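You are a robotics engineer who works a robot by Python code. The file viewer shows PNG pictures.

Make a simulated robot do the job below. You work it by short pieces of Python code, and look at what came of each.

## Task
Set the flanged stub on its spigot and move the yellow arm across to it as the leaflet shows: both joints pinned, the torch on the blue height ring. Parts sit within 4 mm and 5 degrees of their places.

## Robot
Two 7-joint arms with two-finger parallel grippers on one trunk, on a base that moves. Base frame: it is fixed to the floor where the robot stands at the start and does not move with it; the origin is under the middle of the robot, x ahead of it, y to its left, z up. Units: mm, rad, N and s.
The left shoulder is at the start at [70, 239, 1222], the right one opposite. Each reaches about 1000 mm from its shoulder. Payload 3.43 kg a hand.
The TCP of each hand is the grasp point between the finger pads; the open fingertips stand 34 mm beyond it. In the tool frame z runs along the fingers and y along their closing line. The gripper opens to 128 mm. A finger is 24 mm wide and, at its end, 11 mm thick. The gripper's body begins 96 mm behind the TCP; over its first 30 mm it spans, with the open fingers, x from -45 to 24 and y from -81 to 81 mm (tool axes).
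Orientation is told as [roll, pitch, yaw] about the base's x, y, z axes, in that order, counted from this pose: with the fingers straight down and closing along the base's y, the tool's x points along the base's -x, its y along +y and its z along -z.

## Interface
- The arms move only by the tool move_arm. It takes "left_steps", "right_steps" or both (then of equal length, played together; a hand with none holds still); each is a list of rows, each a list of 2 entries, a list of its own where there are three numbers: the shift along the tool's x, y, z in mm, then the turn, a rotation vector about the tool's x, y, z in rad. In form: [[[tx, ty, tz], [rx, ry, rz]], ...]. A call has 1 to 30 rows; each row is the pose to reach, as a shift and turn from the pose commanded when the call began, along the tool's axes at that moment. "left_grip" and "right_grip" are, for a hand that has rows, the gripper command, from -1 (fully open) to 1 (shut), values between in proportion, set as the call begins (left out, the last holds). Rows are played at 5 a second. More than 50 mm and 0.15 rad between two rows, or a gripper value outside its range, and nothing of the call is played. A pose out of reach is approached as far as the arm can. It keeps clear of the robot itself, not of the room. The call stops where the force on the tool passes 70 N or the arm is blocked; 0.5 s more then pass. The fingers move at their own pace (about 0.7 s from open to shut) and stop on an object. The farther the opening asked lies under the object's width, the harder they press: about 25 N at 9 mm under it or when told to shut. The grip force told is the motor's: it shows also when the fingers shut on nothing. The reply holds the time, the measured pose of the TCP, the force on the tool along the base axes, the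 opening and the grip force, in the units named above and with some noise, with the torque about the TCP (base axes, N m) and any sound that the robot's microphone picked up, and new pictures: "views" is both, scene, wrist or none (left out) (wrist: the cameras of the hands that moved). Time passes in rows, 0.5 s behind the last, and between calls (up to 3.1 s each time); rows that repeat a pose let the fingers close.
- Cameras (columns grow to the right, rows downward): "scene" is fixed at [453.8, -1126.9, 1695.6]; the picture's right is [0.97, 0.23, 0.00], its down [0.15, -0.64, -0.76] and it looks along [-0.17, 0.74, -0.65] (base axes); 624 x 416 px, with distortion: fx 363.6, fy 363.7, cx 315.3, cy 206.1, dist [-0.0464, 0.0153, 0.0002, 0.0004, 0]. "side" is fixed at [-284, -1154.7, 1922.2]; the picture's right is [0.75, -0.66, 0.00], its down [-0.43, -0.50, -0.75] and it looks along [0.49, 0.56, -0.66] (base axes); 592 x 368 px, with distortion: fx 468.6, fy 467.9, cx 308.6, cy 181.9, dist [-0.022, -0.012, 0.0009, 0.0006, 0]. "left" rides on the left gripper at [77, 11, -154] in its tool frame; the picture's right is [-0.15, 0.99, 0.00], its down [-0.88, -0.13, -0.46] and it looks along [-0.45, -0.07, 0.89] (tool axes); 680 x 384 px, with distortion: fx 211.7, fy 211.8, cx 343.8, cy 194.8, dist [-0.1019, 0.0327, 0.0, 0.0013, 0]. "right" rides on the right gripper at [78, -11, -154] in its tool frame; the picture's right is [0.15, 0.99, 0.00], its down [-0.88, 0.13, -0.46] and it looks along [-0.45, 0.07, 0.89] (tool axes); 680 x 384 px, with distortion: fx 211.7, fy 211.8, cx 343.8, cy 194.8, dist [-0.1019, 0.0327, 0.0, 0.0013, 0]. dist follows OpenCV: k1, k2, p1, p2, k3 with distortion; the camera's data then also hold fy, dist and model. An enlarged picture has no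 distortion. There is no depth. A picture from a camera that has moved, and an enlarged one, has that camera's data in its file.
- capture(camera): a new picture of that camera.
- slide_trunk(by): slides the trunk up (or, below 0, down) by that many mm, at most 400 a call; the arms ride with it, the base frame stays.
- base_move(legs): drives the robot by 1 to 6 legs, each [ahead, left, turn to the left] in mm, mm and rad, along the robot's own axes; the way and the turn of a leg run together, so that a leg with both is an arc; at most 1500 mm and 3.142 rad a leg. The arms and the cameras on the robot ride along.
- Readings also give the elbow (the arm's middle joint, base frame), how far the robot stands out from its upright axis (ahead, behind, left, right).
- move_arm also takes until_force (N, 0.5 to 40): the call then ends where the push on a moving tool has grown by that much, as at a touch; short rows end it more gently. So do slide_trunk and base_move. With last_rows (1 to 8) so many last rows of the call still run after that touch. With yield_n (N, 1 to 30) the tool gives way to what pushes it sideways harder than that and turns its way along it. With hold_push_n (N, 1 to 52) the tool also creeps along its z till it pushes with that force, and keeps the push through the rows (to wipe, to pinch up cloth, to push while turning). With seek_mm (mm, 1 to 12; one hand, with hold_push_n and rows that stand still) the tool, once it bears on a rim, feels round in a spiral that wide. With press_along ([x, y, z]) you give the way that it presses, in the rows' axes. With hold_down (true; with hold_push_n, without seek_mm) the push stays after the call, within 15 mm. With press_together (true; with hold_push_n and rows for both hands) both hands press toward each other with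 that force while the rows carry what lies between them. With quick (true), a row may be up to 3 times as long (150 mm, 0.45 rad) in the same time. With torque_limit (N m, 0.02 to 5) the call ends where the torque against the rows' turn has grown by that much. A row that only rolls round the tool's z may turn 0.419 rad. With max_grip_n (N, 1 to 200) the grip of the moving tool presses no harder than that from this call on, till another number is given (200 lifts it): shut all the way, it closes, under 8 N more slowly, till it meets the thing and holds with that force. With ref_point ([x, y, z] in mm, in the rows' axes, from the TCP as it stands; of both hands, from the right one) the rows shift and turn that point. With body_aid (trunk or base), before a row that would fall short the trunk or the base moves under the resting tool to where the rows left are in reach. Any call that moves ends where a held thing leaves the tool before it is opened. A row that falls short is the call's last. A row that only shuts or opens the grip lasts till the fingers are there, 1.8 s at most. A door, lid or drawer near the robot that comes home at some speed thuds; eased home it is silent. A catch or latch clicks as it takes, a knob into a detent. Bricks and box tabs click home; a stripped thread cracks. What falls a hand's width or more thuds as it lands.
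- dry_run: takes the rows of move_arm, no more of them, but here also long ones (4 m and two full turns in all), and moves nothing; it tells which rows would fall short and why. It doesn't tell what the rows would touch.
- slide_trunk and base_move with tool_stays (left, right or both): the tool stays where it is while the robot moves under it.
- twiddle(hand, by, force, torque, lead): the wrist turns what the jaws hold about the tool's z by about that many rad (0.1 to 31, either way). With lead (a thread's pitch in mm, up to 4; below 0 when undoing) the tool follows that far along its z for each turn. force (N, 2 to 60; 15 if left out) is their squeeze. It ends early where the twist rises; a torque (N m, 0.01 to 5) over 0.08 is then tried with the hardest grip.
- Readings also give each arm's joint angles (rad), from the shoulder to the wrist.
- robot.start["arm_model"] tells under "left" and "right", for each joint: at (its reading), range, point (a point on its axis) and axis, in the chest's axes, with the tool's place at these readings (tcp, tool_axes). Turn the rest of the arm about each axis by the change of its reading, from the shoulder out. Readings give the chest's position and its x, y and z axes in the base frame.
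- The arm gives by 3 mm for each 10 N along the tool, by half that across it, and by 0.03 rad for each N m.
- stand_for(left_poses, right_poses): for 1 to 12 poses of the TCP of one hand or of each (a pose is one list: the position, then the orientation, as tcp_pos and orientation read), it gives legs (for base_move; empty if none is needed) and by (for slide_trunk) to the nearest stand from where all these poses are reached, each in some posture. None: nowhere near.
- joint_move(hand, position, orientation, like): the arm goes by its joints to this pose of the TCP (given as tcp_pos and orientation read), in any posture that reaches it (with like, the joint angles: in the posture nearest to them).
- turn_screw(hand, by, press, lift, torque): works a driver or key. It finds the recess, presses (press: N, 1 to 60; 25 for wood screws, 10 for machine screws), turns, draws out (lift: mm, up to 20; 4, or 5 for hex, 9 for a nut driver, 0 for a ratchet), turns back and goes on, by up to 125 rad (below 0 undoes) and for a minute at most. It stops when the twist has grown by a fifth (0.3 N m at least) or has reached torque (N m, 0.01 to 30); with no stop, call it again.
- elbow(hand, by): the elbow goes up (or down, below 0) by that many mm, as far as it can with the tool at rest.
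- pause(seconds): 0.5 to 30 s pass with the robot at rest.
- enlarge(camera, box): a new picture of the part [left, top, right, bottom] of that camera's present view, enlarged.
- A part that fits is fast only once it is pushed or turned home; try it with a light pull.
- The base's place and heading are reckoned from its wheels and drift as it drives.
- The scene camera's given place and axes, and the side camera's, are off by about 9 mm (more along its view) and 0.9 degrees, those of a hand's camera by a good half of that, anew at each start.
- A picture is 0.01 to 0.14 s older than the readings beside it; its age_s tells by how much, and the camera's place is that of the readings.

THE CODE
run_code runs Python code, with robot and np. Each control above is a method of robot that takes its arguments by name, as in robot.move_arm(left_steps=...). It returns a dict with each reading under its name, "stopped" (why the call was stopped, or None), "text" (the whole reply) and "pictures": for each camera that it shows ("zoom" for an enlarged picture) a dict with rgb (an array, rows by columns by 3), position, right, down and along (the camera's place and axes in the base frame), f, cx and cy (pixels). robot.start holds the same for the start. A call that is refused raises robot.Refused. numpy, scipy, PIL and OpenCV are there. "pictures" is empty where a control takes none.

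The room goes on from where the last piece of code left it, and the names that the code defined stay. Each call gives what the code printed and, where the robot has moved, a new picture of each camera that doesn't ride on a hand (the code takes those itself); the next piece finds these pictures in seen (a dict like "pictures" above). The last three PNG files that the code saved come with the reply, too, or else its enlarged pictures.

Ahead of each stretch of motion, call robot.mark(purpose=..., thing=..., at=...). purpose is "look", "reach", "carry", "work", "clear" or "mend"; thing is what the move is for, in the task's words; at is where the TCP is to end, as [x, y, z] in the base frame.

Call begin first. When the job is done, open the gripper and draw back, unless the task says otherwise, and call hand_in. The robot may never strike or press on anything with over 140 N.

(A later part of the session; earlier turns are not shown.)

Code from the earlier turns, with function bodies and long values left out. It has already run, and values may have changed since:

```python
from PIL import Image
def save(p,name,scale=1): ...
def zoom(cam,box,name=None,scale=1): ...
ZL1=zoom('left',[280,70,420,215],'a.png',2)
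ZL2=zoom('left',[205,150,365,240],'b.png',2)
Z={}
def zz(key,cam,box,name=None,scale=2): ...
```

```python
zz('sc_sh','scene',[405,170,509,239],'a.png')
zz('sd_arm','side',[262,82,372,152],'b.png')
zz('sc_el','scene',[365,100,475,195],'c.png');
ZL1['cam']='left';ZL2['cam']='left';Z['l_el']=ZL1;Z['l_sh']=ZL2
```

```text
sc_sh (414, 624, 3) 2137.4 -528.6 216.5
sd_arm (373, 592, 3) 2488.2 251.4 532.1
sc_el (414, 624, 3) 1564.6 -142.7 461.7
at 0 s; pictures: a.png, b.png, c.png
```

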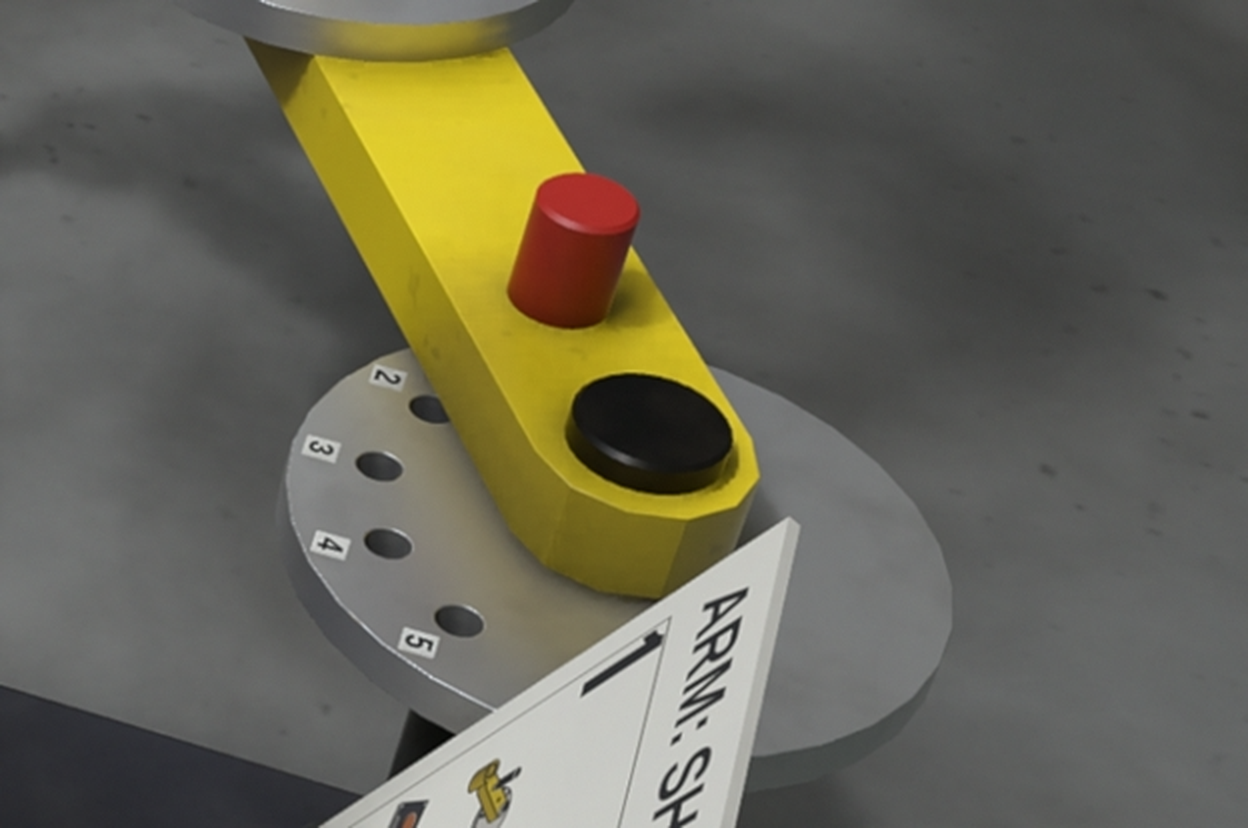

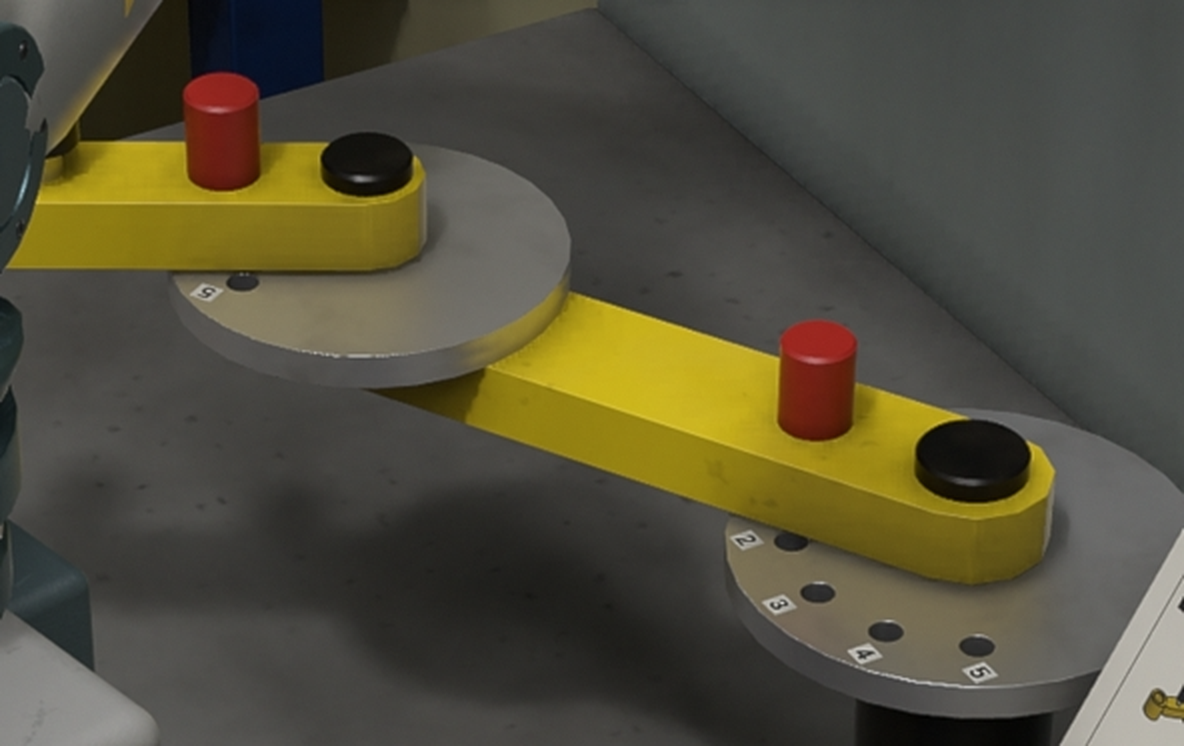

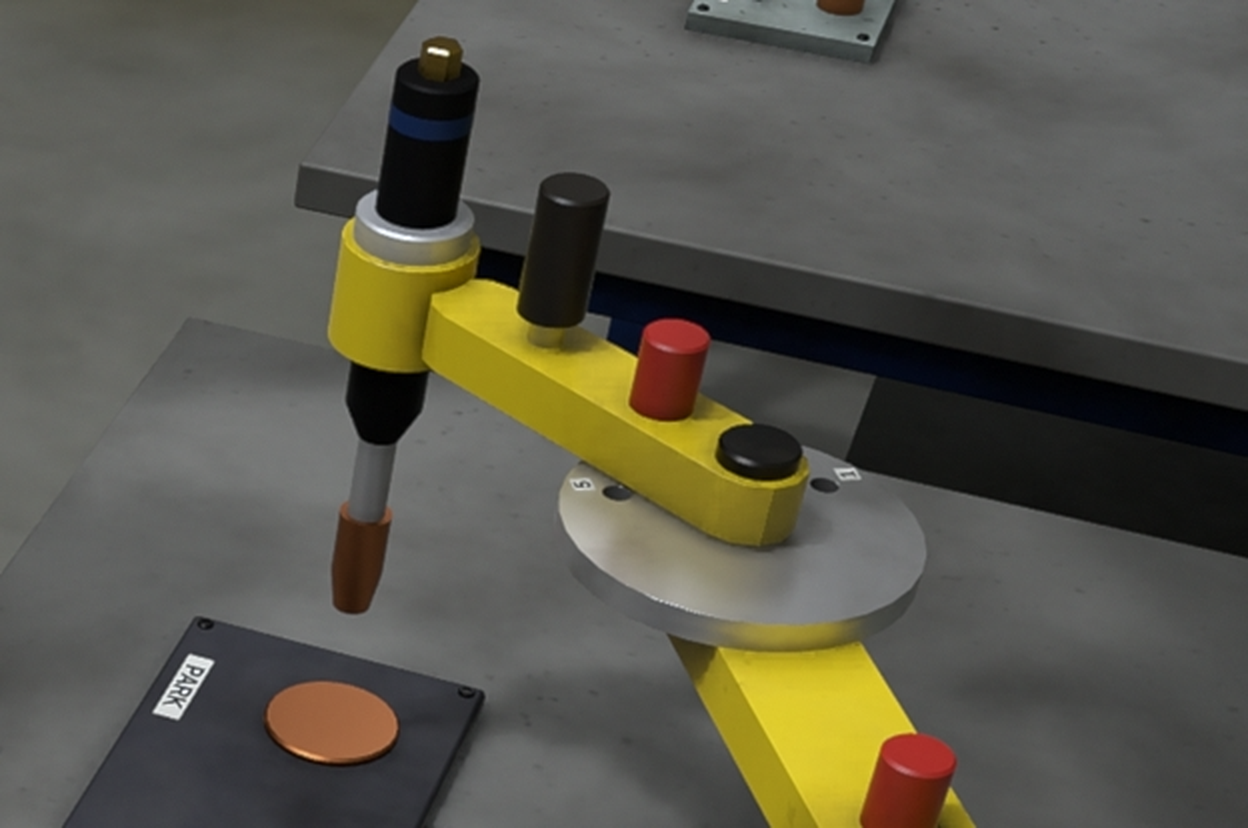

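```python
zz('l_park','left',[330,40,440,125],'a.png')
zz('r_park','right',[440,210,540,270],'b.png')
zz('l_parts','left',[0,0,140,75],'c.png');
```

```text
l_park (385, 680, 3) 864.7 161.3 673.0
r_park (385, 680, 3) 1246.1 -569.3 -91.4
l_parts (385, 680, 3) 914.9 1569.8 908.3
at 0 s; pictures: a.png, b.png, c.png
```

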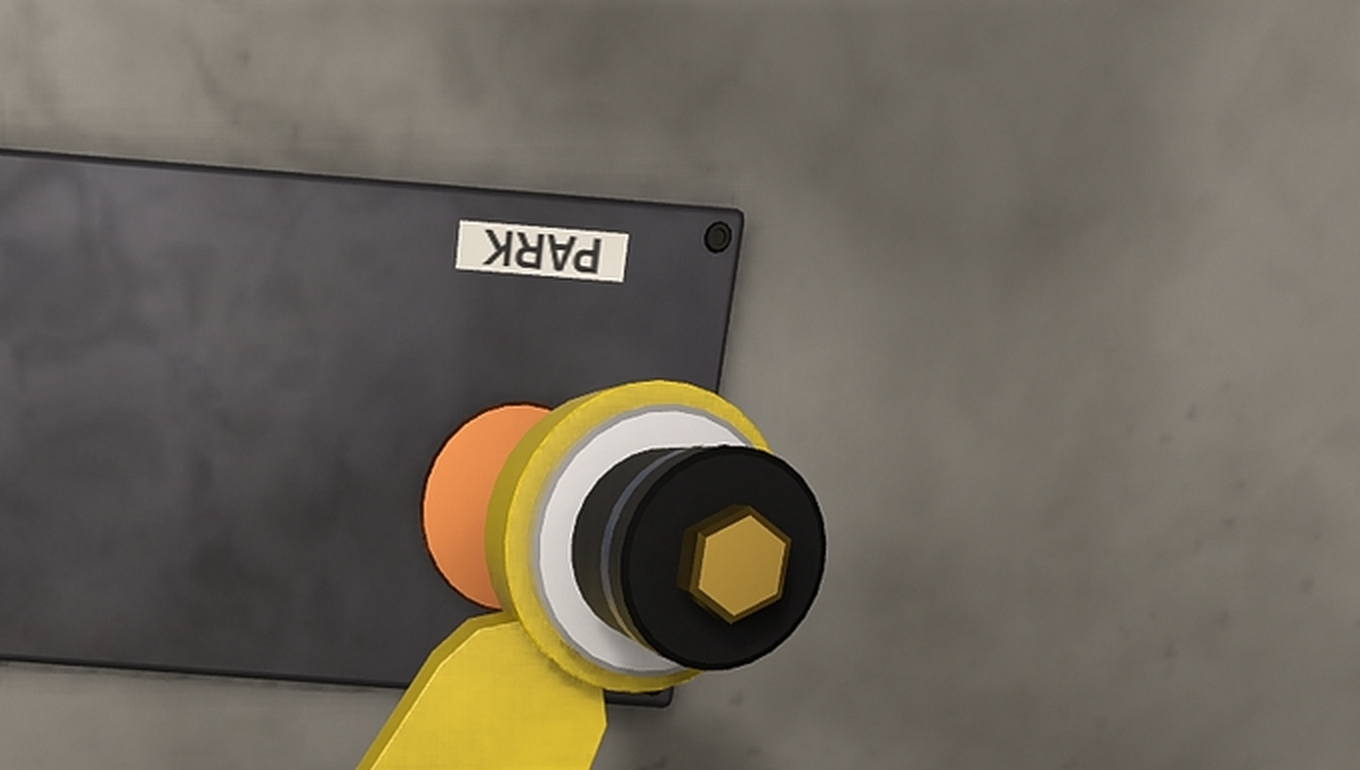

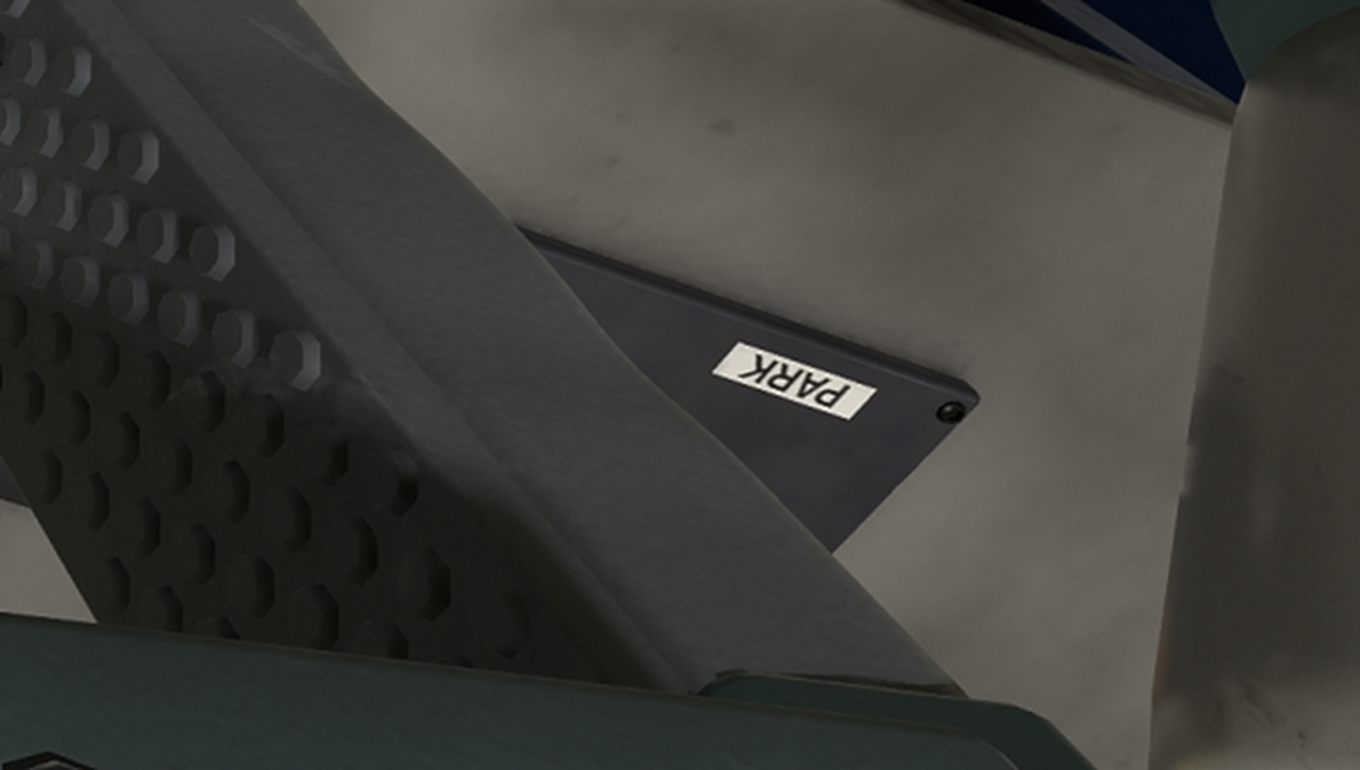

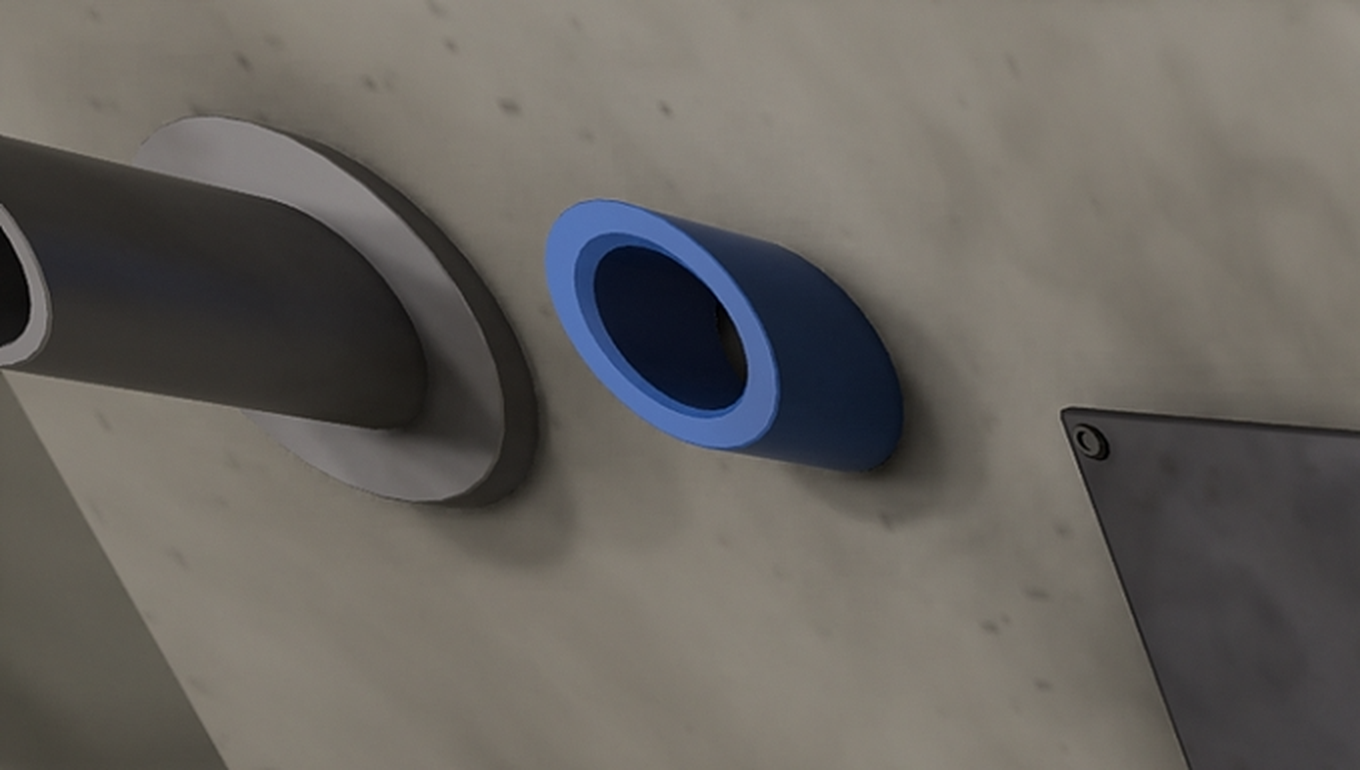

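```python
zz('l_leaf','left',[0,115,250,256],'a.png')
zz('sd_leaf','side',[325,115,485,295],'b.png')
zz('sc_leaf','scene',[335,205,485,405],'c.png');
```

```text
l_leaf (385, 680, 3) 531.1 906.3 217.9
sd_leaf (373, 592, 3) 966.6 96.3 138.7
sc_leaf (414, 624, 3) 738.0 116.3 2.1
at 0 s; pictures: a.png, b.png, c.png
```

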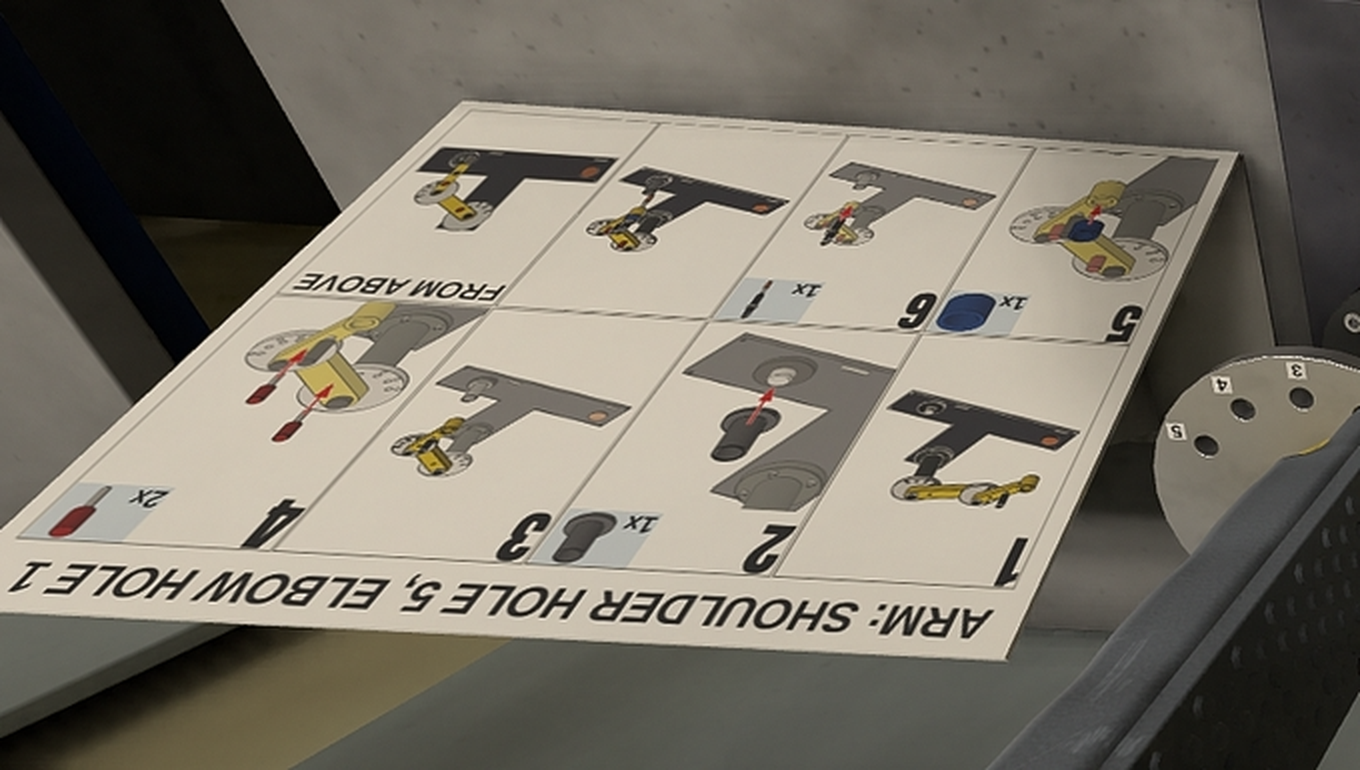

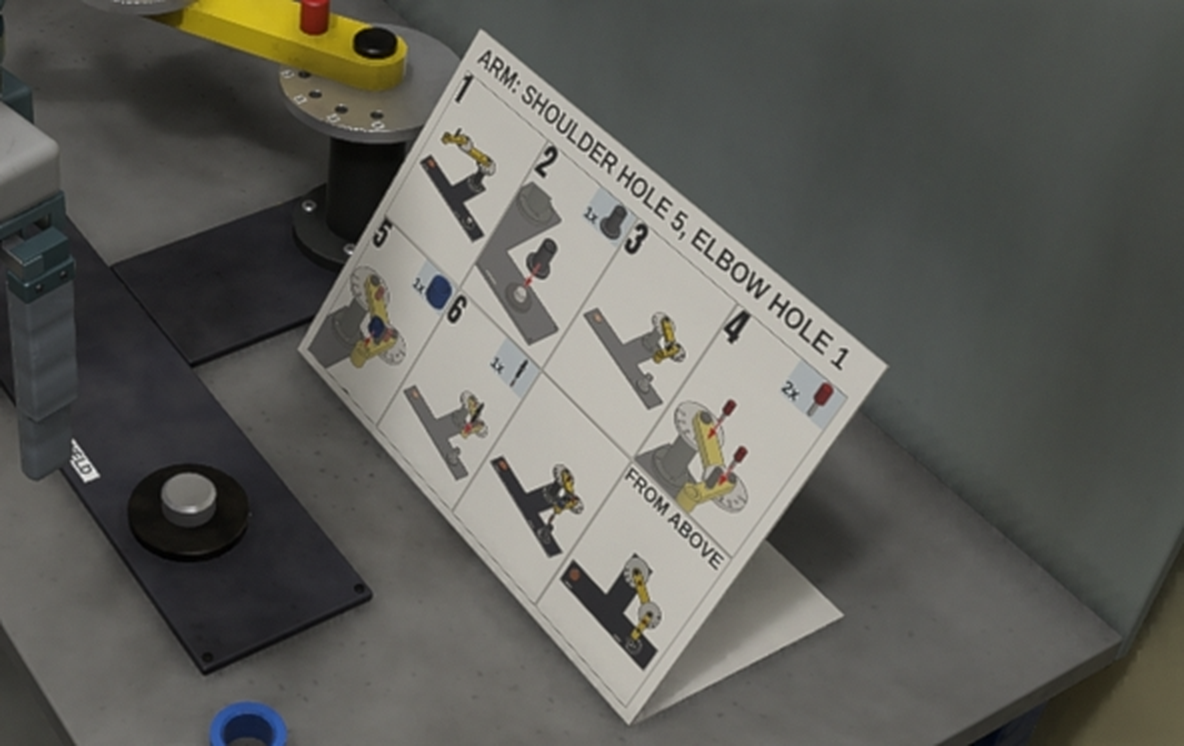

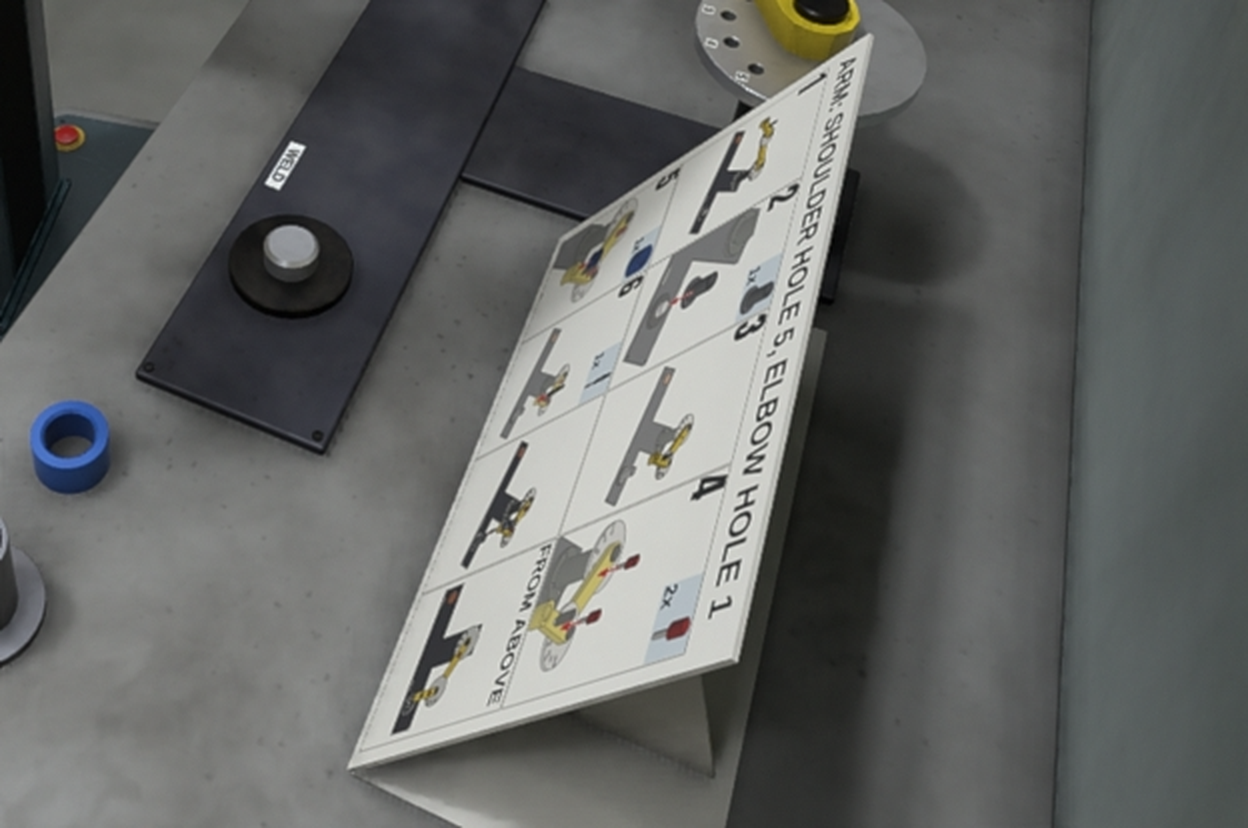

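```python
from scipy.optimize import least_squares
from scipy.spatial.transform import Rotation as Rot
np.set_printoptions(precision=2,suppress=True,linewidth=160)
obs={
'scrA':{'sc_spig':(237,549),'sd_spig':(505,653),'l_spig':(252,124),'r_parts':(835,431),'sc_parts':(864,48),'l_parts':(1087,440)},
'scrB':{'sc_spig':(691,735),'sd_spig':(914,467),'l_spig':(434,630),'r_parts':(724,697)},
'scrC':{'sc_el':(205,623),'l_park':(718,237),'r_park':(951,412)},
'park1':{'sc_el':(189,654),'l_park':(629,233),'r_park':(877,388)},
'park2':{'sc_el':(214,660),'l_park':(623,282),'r_park':(851,419)},
'park3':{'sc_el':(178,720),'l_park':(456,268),'r_park':(712,373)},
'park4':{'sc_el':(153,713),'l_park':(459,220),'r_park':(738,342)},
'weld3':{'sc_spig':(589,73),'sd_spig':(213,168),'l_spig':(974,241),'r_parts':(1279,615)},
'weld4':{'sc_spig':(550,60),'sd_spig':(177,183),'l_spig':(964,188),'r_parts':(1294,590)},
'spig':{'sc_spig':(621,219),'sd_spig':(454,204),'l_spig':(694,375),'r_parts':(1082,681)},
'ring':{'sc_parts':(679,208),'sd_parts':(402,131),'r_parts':(636,341),'l_parts':(663,328)},
'stub':{'sc_parts':(434,462),'sd_parts':(651,360)},
'sh3':{'sc_sh':(379,466),'sd_arm':(818,593),'l_sh':(357,322)},
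'sh4':{'sc_sh':(388,543),'sd_arm':(886,631),'l_sh':(261,340)},
'sh5':{'sc_sh':(459,621),'sd_arm':(977,646),'l_sh':(202,399)},
'shcap':{'sc_sh':(652,424),'sd_arm':(973,453)},
'shpin':{'sc_sh':(588,203),'sd_arm':(818,341)},
'elcap':{'sc_el':(760,446),'sd_arm':(367,155),'l_sh':(1021,287),'l_el':(544,604)},
'elpin':{'sc_el':(676,336),'sd_arm':(221,91),'l_sh':(1126,165),'l_el':(609,530)},
'el5':{'sc_el':(617,493),'sd_arm':(243,282),'l_sh':(1037,54),'l_el':(553,460)},
'el1':{'sc_el':(824,485),'l_sh':(1184,326),'l_el':(646,630)},
'handle':{'sc_el':(574,189),'l_el':(718,408)},
'hex':{'sc_el':(441,45),'l_el':(908,178),'l_park':(742,566)},
'lf_tl':{'l_leaf':(1008,659),'sd_leaf':(481,30),'sc_leaf':(869,35)},
'lf_bl':{'l_leaf':(1240,152),'sd_leaf':(298,349)},
'lf_br':{'l_leaf':(461,102),'sd_leaf':(629,724),'sc_leaf':(348,768)},
'lf_tr':{'sd_leaf':(886,366),'sc_leaf':(735,659)},
'T1':{'sd_leaf':(191,360),'sc_spig':(1078,38),'l_spig':(1333,724)},
'T2':{'sd_leaf':(112,265),'sc_leaf':(516,66),'l_el':(354,231)},
}
cams=['scene','side','left','right']
def camRT(p,d=None):
    R=np.array([p['right'],p['down'],p['along']]).T
    U,_,Vt=np.linalg.svd(R);R=U@Vt
    t=np.array(p['position'],float)
    if d is None: d=CAL[p['cam']]
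    return R@Rot.from_rotvec(d[3:]).as_matrix(), t+R@d[:3]
def proj(p,X,d=None):
    R,t=camRT(p,d); c=(np.asarray(X,float)-t)@R
    return np.stack([p['f']*c[...,0]/c[...,2]+p['cx'],p['f']*c[...,1]/c[...,2]+p['cy']],-1)
def ray(p,uv,d=None):
    R,t=camRT(p,d); v=R@np.array([(uv[0]-p['cx'])/p['f'],(uv[1]-p['cy'])/p['f'],1]); return t,v/np.linalg.norm(v)
n2=lambda uv:np.array(uv)/2-0.25
def onz(p,uv2,z):
    t,v=ray(p,n2(uv2)); return t+v*(z-t[2])/v[2]
def tri(o):
    A=np.zeros((3,3));b=np.zeros(3)
    for k,uv in o.items():
        t,v=ray(Z[k],n2(uv));M=np.eye(3)-np.outer(v,v);A+=M;b+=M@t
    return np.linalg.solve(A,b)
CAL={c:np.zeros(6) for c in cams}
names=list(obs)
def res(x):
    D={c:x[6*i:6*i+6] for i,c in enumerate(cams)}
    P={n:x[24+3*i:27+3*i] for i,n in enumerate(names)}
    r=[]
    for n in names:
        for k,uv in obs[n].items():
            r+=list((proj(Z[k],P[n],D[Z[k]['cam']])-n2(uv))/(1.5 if n[:2] in('lf','T1','T2') else 0.6))
    for c in cams:
        s=1 if c in('scene','side') else 0.55
        r+=list(D[c][:3]/(np.array([5,5,8])*s))+list(D[c][3:]/(0.009*s))
    for grp in (['scrA','scrB','scrC'],['park1','park2','park3','park4','weld3','weld4'],['sh3','sh4','sh5'],['el1','el5']):
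        zs=np.array([P[g][2] for g in grp]); r+=list((zs-zs.mean())/0.2)
    return np.array(r)
x0=np.concatenate([np.zeros(24)]+[tri(obs[n]) for n in names])
s=least_squares(res,x0,loss='soft_l1',x_scale='jac')
CAL={c:s.x[6*i:6*i+6] for i,c in enumerate(cams)}
P={n:s.x[24+3*i:27+3*i] for i,n in enumerate(names)}
for c in cams: print(c,CAL[c][:3],np.degrees(CAL[c][3:]))
for n in names: print(n,P[n],[np.round(np.linalg.norm(proj(Z[k],P[n])-n2(uv)),1) for k,uv in obs[n].items()])
```

```text
scene [3.29 0.26 5.95] [ 0.66  0.09 -0.3 ]
side [-1.62 -0.29 -9.18] [0.38 0.26 0.41]
left [-0.61 -0.14  0.07] [0.01 0.5  0.1 ]
right [0.05 0.12 0.22] [-0.05 -0.22 -0.14]
scrA [ 264.37 -542.8   858.06] [np.float64(0.2), np.float64(0.3), np.float64(0.2), np.float64(0.8), np.float64(0.4), np.float64(0.1)]
scrB [ 385.68 -568.92  857.95] [np.float64(0.2), np.float64(0.2), np.float64(0.2), np.float64(0.6)]
scrC [403.79 107.28 857.94] [np.float64(0.2), np.float64(0.3), np.float64(0.4)]
park1 [399.05  81.38 857.29] [np.float64(0.3), np.float64(0.1), np.float64(0.3)]
park2 [411.12  79.16 857.38] [np.float64(0.2), np.float64(0.6), np.float64(0.5)]
park3 [400.6   29.66 857.35] [np.float64(0.4), np.float64(0.1), np.float64(0.4)]
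park4 [388.75  31.84 857.33] [np.float64(0.2), np.float64(0.2), np.float64(0.1)]
weld3 [ 316.49 -362.83  857.32] [np.float64(0.4), np.float64(1.0), np.float64(0.4), np.float64(0.2)]
weld4 [ 304.85 -360.26  857.28] [np.float64(0.2), np.float64(0.4), np.float64(0.3), np.float64(0.5)]
spig [ 340.38 -437.05  885.1 ] [np.float64(0.1), np.float64(0.3), np.float64(0.3), np.float64(1.7)]
ring [ 233.64 -617.38  876.06] [np.float64(0.2), np.float64(0.2), np.float64(0.5), np.float64(0.2)]
stub [ 211.   -726.49  921.76] [np.float64(0.1), np.float64(0.1)]
sh3 [ 615.3  -278.7  1022.32] [np.float64(0.1), np.float64(0.4), np.float64(0.2)]
sh4 [ 616.76 -307.24 1022.39] [np.float64(0.2), np.float64(0.2), np.float64(0.2)]
sh5 [ 632.22 -331.24 1022.34] [np.float64(0.2), np.float64(0.3), np.float64(0.1)]
shcap [ 669.45 -289.9  1055.45] [np.float64(0.1), np.float64(0.1)]
shpin [ 652.48 -237.25 1078.07] [np.float64(0.1), np.float64(0.1)]
elcap [ 601.34  -80.79 1094.67] [np.float64(0.3), np.float64(0.5), np.float64(0.1), np.float64(0.7)]
elpin [ 567.06  -50.   1118.08] [np.float64(0.2), np.float64(0.3), np.float64(0.3), np.float64(0.4)]
el5 [ 556.44  -71.06 1061.65] [np.float64(0.3), np.float64(0.1), np.float64(0.3), np.float64(0.3)]
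el1 [ 632.39  -46.59 1061.66] [np.float64(0.1), np.float64(0.1), np.float64(0.1)]
handle [ 523.11  -10.32 1151.92] [np.float64(0.1), np.float64(0.1)]
hex [ 467.59   40.24 1180.15] [np.float64(0.6), np.float64(0.6), np.float64(0.3)]
lf_tl [ 676.19 -389.07 1111.82] [np.float64(0.5), np.float64(0.1), np.float64(0.9)]
lf_bl [ 528.82 -356.84  852.16] [np.float64(0.1), np.float64(0.1)]
lf_br [ 440.84 -768.01  852.87] [np.float64(0.0), np.float64(0.1), np.float64(0.1)]
lf_tr [ 589.01 -799.31 1111.38] [np.float64(0.4), np.float64(0.3)]
T1 [ 449.97 -313.23  854.16] [np.float64(2.2), np.float64(0.3), np.float64(0.4)]
T2 [ 479.21 -177.41  854.87] [np.float64(1.2), np.float64(0.5), np.float64(0.8)]
at 0 s; pictures: none, as the robot has not moved
```

```python
def axis_rz(key,uv,c):
    # silhouette point: closest approach of the ray to the vertical axis at c -> radius, z
    t,v=ray(Z[key],n2(uv)); s=np.dot(np.array(c[:2])-t[:2],v[:2])/np.dot(v[:2],v[:2]); X=t+s*v
    return round(float(np.linalg.norm(X[:2]-c[:2])),1),round(float(X[2]),1)
def front_z(key,uv,c,r):
    t,v=ray(Z[key],n2(uv)); d=t[:2]-np.array(c[:2]); a=v[:2]@v[:2]; b=2*d@v[:2]; cc=d@d-r*r
    s=(-b-np.sqrt(b*b-4*a*cc))/(2*a); return round(float((t+s*v)[2]),1)
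print('stub',axis_rz('sd_parts',(548,360),P['stub']),axis_rz('sd_parts',(753,362),P['stub']),'in',axis_rz('sd_parts',(564,360),P['stub']),axis_rz('sd_parts',(737,362),P['stub']),'flange',axis_rz('sd_parts',(472,520),P['stub']),axis_rz('sd_parts',(801,525),P['stub']), front_z('sd_parts',(640,668),P['stub'],40),front_z('sd_parts',(640,685),P['stub'],40))
print('ring',axis_rz('sd_parts',(304,130),P['ring']),axis_rz('sd_parts',(500,132),P['ring']),'in',axis_rz('sd_parts',(336,133),P['ring']),axis_rz('sd_parts',(467,135),P['ring']),'chamf',axis_rz('sd_parts',(329,130),P['ring']),front_z('sd_parts',(402,280),P['ring'],25))
print('spig',axis_rz('sd_spig',(382,215),P['spig']),axis_rz('sd_spig',(527,215),P['spig']),axis_rz('sd_spig',(392,204),P['spig']),front_z('sd_spig',(454,267),P['spig'],19.5),front_z('sd_spig',(454,303),P['spig'],19.5),'seat',axis_rz('sd_spig',(290,255),P['spig']))
T=P['hex']
for nm,a,b in [('body',(395,80),(479,84)),('body',(377,203),(460,210)),('collar',(355,212),(474,220)),('holder',(342,235),(481,243)),('low',(346,398),(424,408)),('taperend',(360,436),(399,438)),('neck',(353,475),(389,478)),('noz',(338,514),(391,519)),('noz2',(331,572),(384,577)),('tip',(333,602),(369,605))]:
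    print(nm,axis_rz('sc_el',a,T),axis_rz('sc_el',b,T))
print('collar top',front_z('sc_el',(414,243),T,22),'holder top',front_z('sc_el',(410,274),T,26),'holder bottom',front_z('sc_el',(395,371),T,26),'tip',front_z('sc_el',(351,613),T,7.5),'body top',front_z('sc_el',(437,95),T,15))
H=P['handle'];print('handle',axis_rz('sc_el',(539,187),H),axis_rz('sc_el',(609,192),H),front_z('sc_el',(551,328),H,12))
c=P['elpin'];print('elpin',axis_rz('sd_arm',(183,95),c),axis_rz('sd_arm',(259,95),c),front_z('sd_arm',(224,190),c,12))
c=P['shpin'];print('shpin',axis_rz('sd_arm',(779,345),c),axis_rz('sd_arm',(857,345),c),front_z('sd_arm',(815,439),c,12))
c=P['elcap'];print('eldisc',axis_rz('sd_arm',(571,250),c),front_z('sd_arm',(368,356),c,64),front_z('sd_arm',(368,388),c,64),'cap',axis_rz('sd_arm',(321,160),c))
c=P['shcap'];print('shdisc',axis_rz('sd_arm',(724,540),c),front_z('sd_arm',(985,686),c,75),front_z('sd_arm',(985,718),c,75),'cap',axis_rz('sd_arm',(916,460),c))
print('wall foot',onz(Z['sd_arm'],(598,8),847),onz(Z['sd_leaf'],(1118,640),847))
p=zoom('side',[440,205,462,226],'a.png',2)
p=zoom('side',[420,208,448,236],'b.png',2)
```

```text
stub (23.9, 918.3) (23.5, 927.1) in (20.2, 918.6) (19.8, 926.0) flange (39.9, 848.7) (39.1, 863.6) 855.1 847.4
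ring (24.8, 876.0) (24.9, 878.1) in (16.7, 874.6) (16.6, 875.7) chamf (18.5, 875.9) 847.6
spig (19.5, 881.5) (19.8, 881.2) (16.7, 885.8) 881.8 867.3 seat (44.7, 867.6)
body (15.5, 1164.2) (16.1, 1166.3)
body (15.1, 1112.4) (17.2, 1113.5)
collar (23.1, 1107.6) (23.2, 1110.1)
holder (26.8, 1097.1) (27.4, 1100.7)
low (15.4, 1023.8) (16.5, 1023.8)
taperend (7.4, 1006.8) (8.5, 1008.2)
neck (7.7, 987.7) (7.2, 988.6)
noz (11.3, 967.8) (10.9, 968.9)
noz2 (10.4, 938.5) (12.1, 939.7)
tip (7.6, 923.4) (7.8, 924.4)
collar top 1108.2 holder top 1096.8 holder bottom 1053.6 tip 923.9 body top 1166.8
handle (12.6, 1150.9) (12.7, 1152.7) 1100.3
elpin (12.0, 1117.4) (12.2, 1116.4) 1089.2
shpin (12.1, 1076.2) (12.2, 1077.3) 1049.7
eldisc (66.0, 1060.0) 1060.3 1048.3 cap (14.7, 1093.6)
shdisc (76.2, 1019.9) 1021.5 1009.4 cap (17.4, 1051.6)
wall foot [1021.42  266.81  847.  ] [ 756.13 -947.61  847.  ]
at 0 s; pictures: a.png, b.png
```

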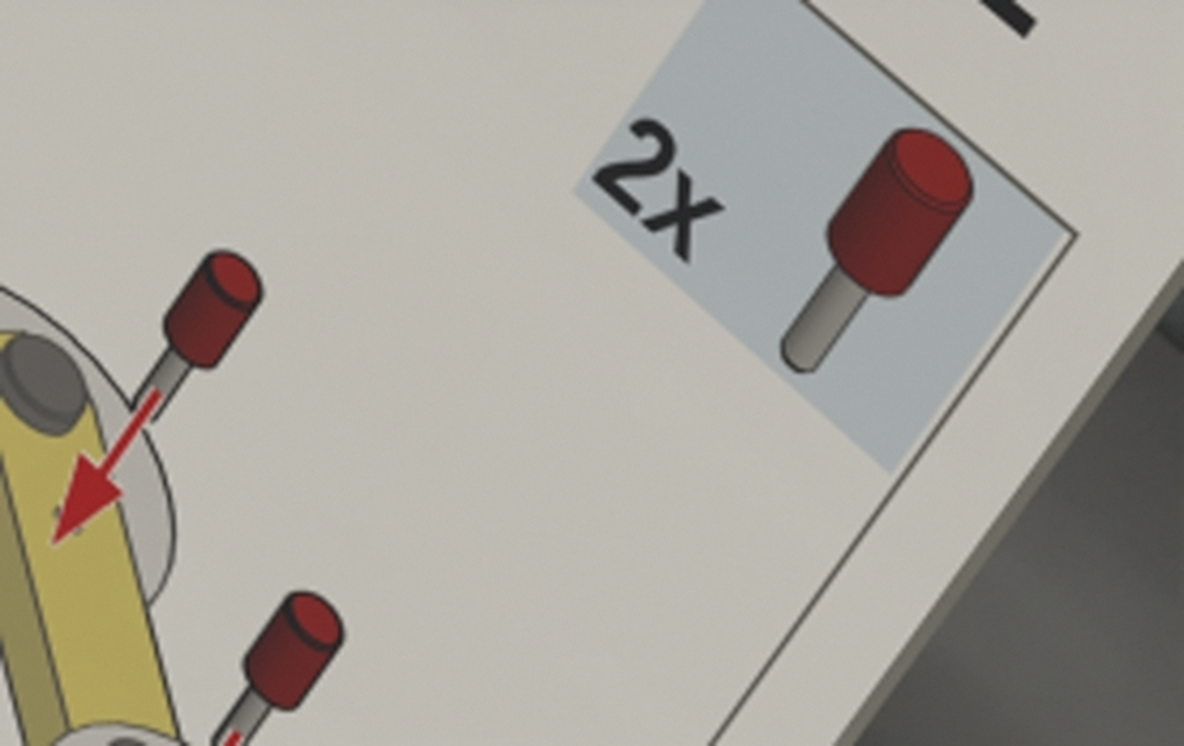

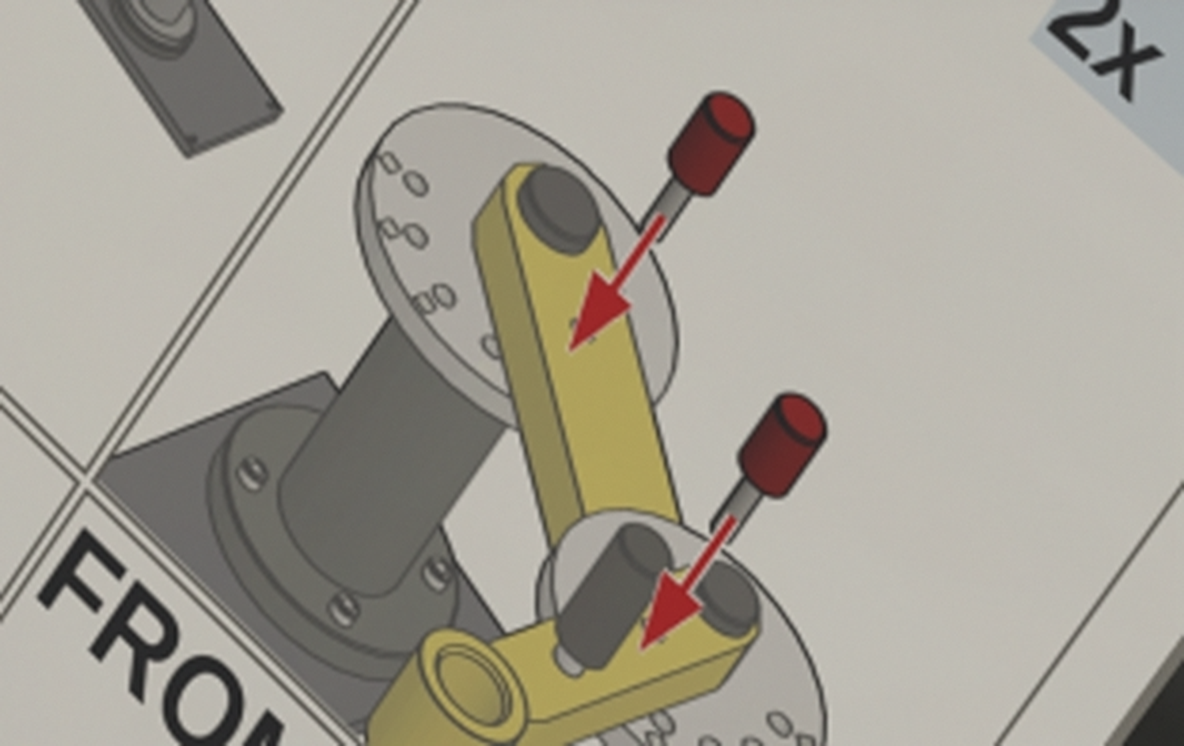

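```python
R0m=np.diag([-1.,1,-1])
def ori2R(o): return Rot.from_euler('xyz',o).as_matrix()@R0m
def R2ori(R): return Rot.from_matrix(R@R0m.T).as_euler('xyz')
ims=[]
for key,cam,box in [('lf1','left',[235,165,305,225]),('lf2','left',[395,145,465,205]),('rf1','right',[230,145,300,205]),('rf2','right',[390,165,460,225])]:
    p=zz(key,cam,box); ims.append(p['rgb'])
Image.fromarray(np.vstack([np.hstack(ims[:2]),np.hstack(ims[2:])])).save('a.png')
def tilted(az,tilt):
    # fingers lean toward azimuth az (deg) by tilt (deg) from straight down; closing line stays level
    return Rot.from_euler('z',az,degrees=True).as_matrix()@Rot.from_euler('y',-tilt,degrees=True).as_matrix()@R0m
for az,tl in [(0,0),(-60,0),(-60,20),(-60,30),(-60,45),(-70,30)]:
    o=list(R2ori(tilted(az,tl)))
    r=robot.stand_for(left_poses=[[346,-416,1365]+o,[346,-416,1175]+o]); print(az,tl,r['text'])
```

```text
lf1 (385, 680, 3) 1317.9 810.3 190.9
lf2 (385, 680, 3) 1313.1 -208.9 319.9
rf1 (385, 680, 3) 1313.1 842.4 319.9
rf2 (385, 680, 3) 1317.9 -177.0 190.9
0 0 legs: [[0.0, -150.0, 0.0]]
by: 200.0
-60 0 legs: [[75.0, -225.0, 0.0]]
by: 0.0
-60 20 legs: [[0.0, 0.0, -0.262]]
by: 200.0
-60 30 legs: [[0.0, 0.0, -0.262]]
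by: 100.0
-60 45 legs: [[0.0, 0.0, -0.262]]
by: 100.0
-70 30 legs: [[0.0, 0.0, -0.262]]
by: 100.0
at 0 s; pictures: scene, side, a.png
```

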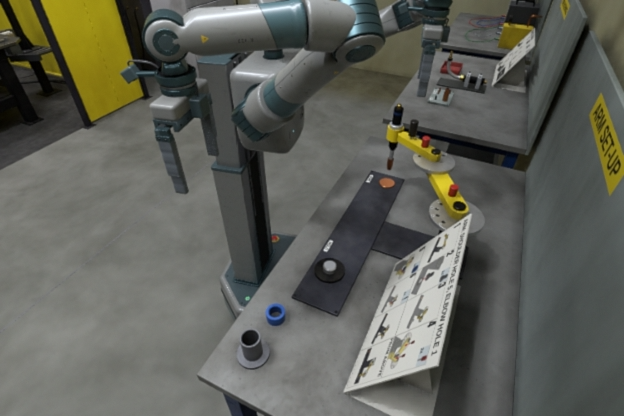

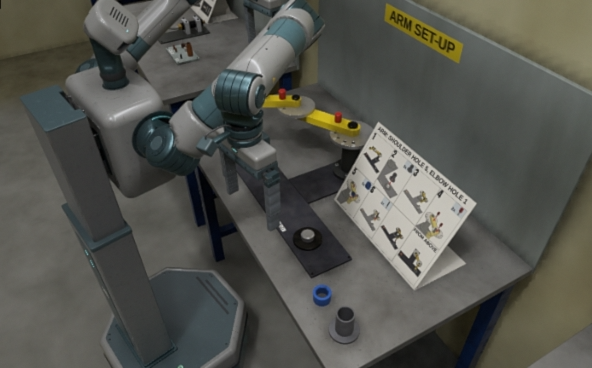

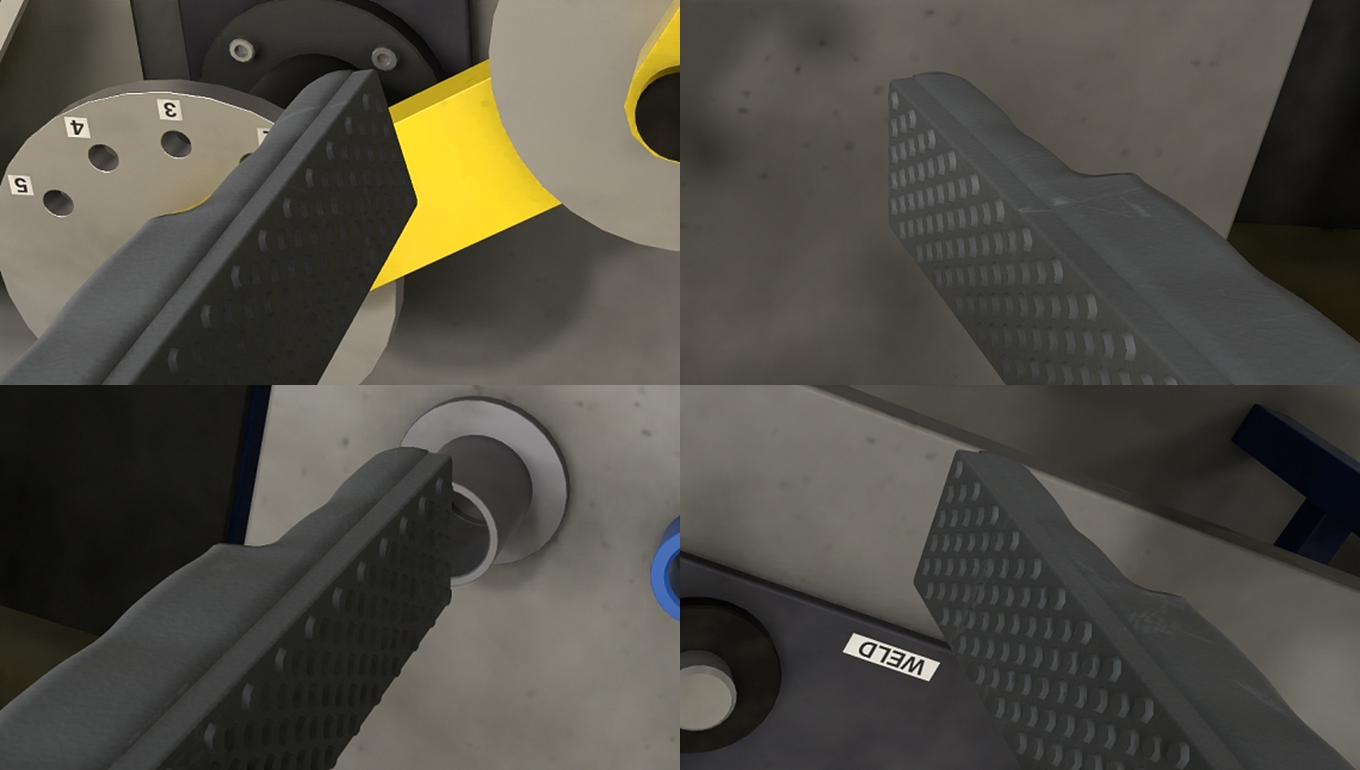

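```python
st=robot.start
TOOL0={h:(ori2R(st[h+'_orientation']),np.array(st[h+'_tcp_pos'])) for h in('left','right')}
fing={'left':[('lf1',(373,70),1,-1),('lf1',(417,204),-1,-1),('lf2',(890-680,80),1,1),('lf2',(889-680,225),-1,1)],
'right':[('rf1',(451,456-385),1,-1),('rf1',(451,598-385),-1,-1),('rf2',(958-680,450-385),1,1),('rf2',(914-680,583-385),-1,1)]}
for h in fing:
    Rt,tt=TOOL0[h]
    R,t=camRT(Z[fing[h][0][0]],np.zeros(6)); print(h,'mount',Rt.T@(t-tt),np.round(Rt.T@R,4).T.tolist())
    for k,uv,sx,sy in fing[h]:
        out=[]
        for d in (np.zeros(6),CAL[h]):
            t,v=ray(Z[k],uv,d); t=Rt.T@(t-tt); v=Rt.T@v; out.append(t+v*(34-t[2])/v[2])
        print(out)
r=robot.capture(camera='left'); print(r.keys()); print(r['text'])
```

```text
left mount [  77.32   12.79 -153.61] [[-0.1484, 0.9889, 0.0004], [-0.879, -0.1318, -0.4582], [-0.4531, -0.0683, 0.8888]]
[array([ 12.17, -64.69,  34.  ]), array([ 12.21, -63.23,  34.  ])]
[array([-11.28, -64.61,  34.  ]), array([-11.16, -63.1 ,  34.  ])]
[array([11.77, 65.1 , 34.  ]), array([11.75, 66.39, 34.  ])]
[array([-11.55,  64.86,  34.  ]), array([-11.64,  66.21,  34.  ])]
right mount [  77.71  -12.14 -153.58] [[0.1466, 0.9892, 0.0023], [-0.8801, 0.1315, -0.4561], [-0.4515, 0.0649, 0.8899]]
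[array([ 14.58, -61.15,  34.  ]), array([ 14.02, -61.92,  34.  ])]
[array([ -8.06, -60.88,  34.  ]), array([ -8.65, -61.65,  34.  ])]
[array([14.1 , 66.93, 34.  ]), array([13.77, 66.05, 34.  ])]
[array([-9.  , 66.86, 34.  ]), array([-9.29, 66.  , 34.  ])]
dict_keys(['stopped', 'text', 'taken', 'pictures'])
taken
at 0 s; pictures: none, as the robot has not moved
```

```python
def res2(x):
    r=list(res(x[:-3])); w,g,zt=x[-3:]
    D={c:x[6*i:6*i+6] for i,c in enumerate(cams)}
    for h in fing:
        R,t=camRT(Z[fing[h][0][0]],np.zeros(6))
        Rt=TOOL0[h][0]; tt=t-Rt@MOUNT[h]
        for k,uv,sx,sy in fing[h]:
            r+=list((proj(Z[k],tt+Rt@np.array([sx*w,sy*g,zt]),D[h])-np.array(uv))/1.5)
    r+=[(w-11.6)/0.5,(g-64.3)/0.4,(zt-34)/0.5]
    return np.array(r)
MOUNT={'left':np.array([77.3,11.4,-153.8]),'right':np.array([77.7,-11.4,-153.8])}
s2=least_squares(res2,np.concatenate([s.x,[11.6,64.3,34]]),loss='soft_l1',x_scale='jac')
CAL={c:s2.x[6*i:6*i+6] for i,c in enumerate(cams)}
P={n:s2.x[24+3*i:27+3*i] for i,n in enumerate(names)}
for c in cams: print(c,CAL[c][:3],np.degrees(CAL[c][3:]))
print(s2.x[-3:],s2.fun[-19:])
for n in ['spig','ring','stub','shcap','shpin','elcap','elpin','hex','weld3']: print(n,P[n])
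for az,tl in [(-90,30),(-90,45),(-110,45),(-90,60),(-110,60),(-90,90),(-120,35)]:
    o=list(R2ori(tilted(az,tl)))
    r=robot.stand_for(left_poses=[[346,-416,1365]+o,[346,-416,1175]+o]); print(az,tl,r['text'].replace('\n',' '))
```

```text
scene [5.37 2.06 3.02] [ 0.61  0.   -0.43]
side [  2.16   0.96 -11.39] [0.37 0.2  0.23]
left [-0.55 -0.14  1.54] [-0.01  0.47 -0.09]
right [-3.13  2.47  0.03] [ 0.11 -0.21 -0.25]
[11.58 64.35 34.  ] [ 0.54  0.13 -0.36 -0.12 -0.31  0.13  0.21 -0.24  0.51 -0.25 -0.97  0.96 -0.04 -0.12  0.1  -0.19 -0.04  0.12 -0.01]
spig [ 342.03 -439.31  883.47]
ring [ 235.53 -620.43  874.62]
stub [ 213.11 -729.71  920.42]
shcap [ 671.25 -290.65 1054.2 ]
shpin [ 654.1  -237.88 1076.8 ]
elcap [ 602.38  -81.18 1093.23]
elpin [ 567.94  -50.41 1116.64]
hex [ 468.13   39.68 1178.85]
weld3 [ 317.93 -365.01  855.55]
-90 30 legs: [[0.0, 0.0, -0.262]] by: 100.0
-90 45 legs: [] by: 200.0
-110 45 legs: [] by: 200.0
-90 60 legs: [] by: 200.0
-110 60 legs: [] by: 100.0
solution.py:74: UserWarning: Gimbal lock detected. Setting third angle to zero since it is not possible to uniquely determine all angles.
-90 90 legs: [] by: 100.0
-120 35 legs: [[0.0, -150.0, 0.0]] by: 0.0
at 0 s; pictures: scene, side
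```

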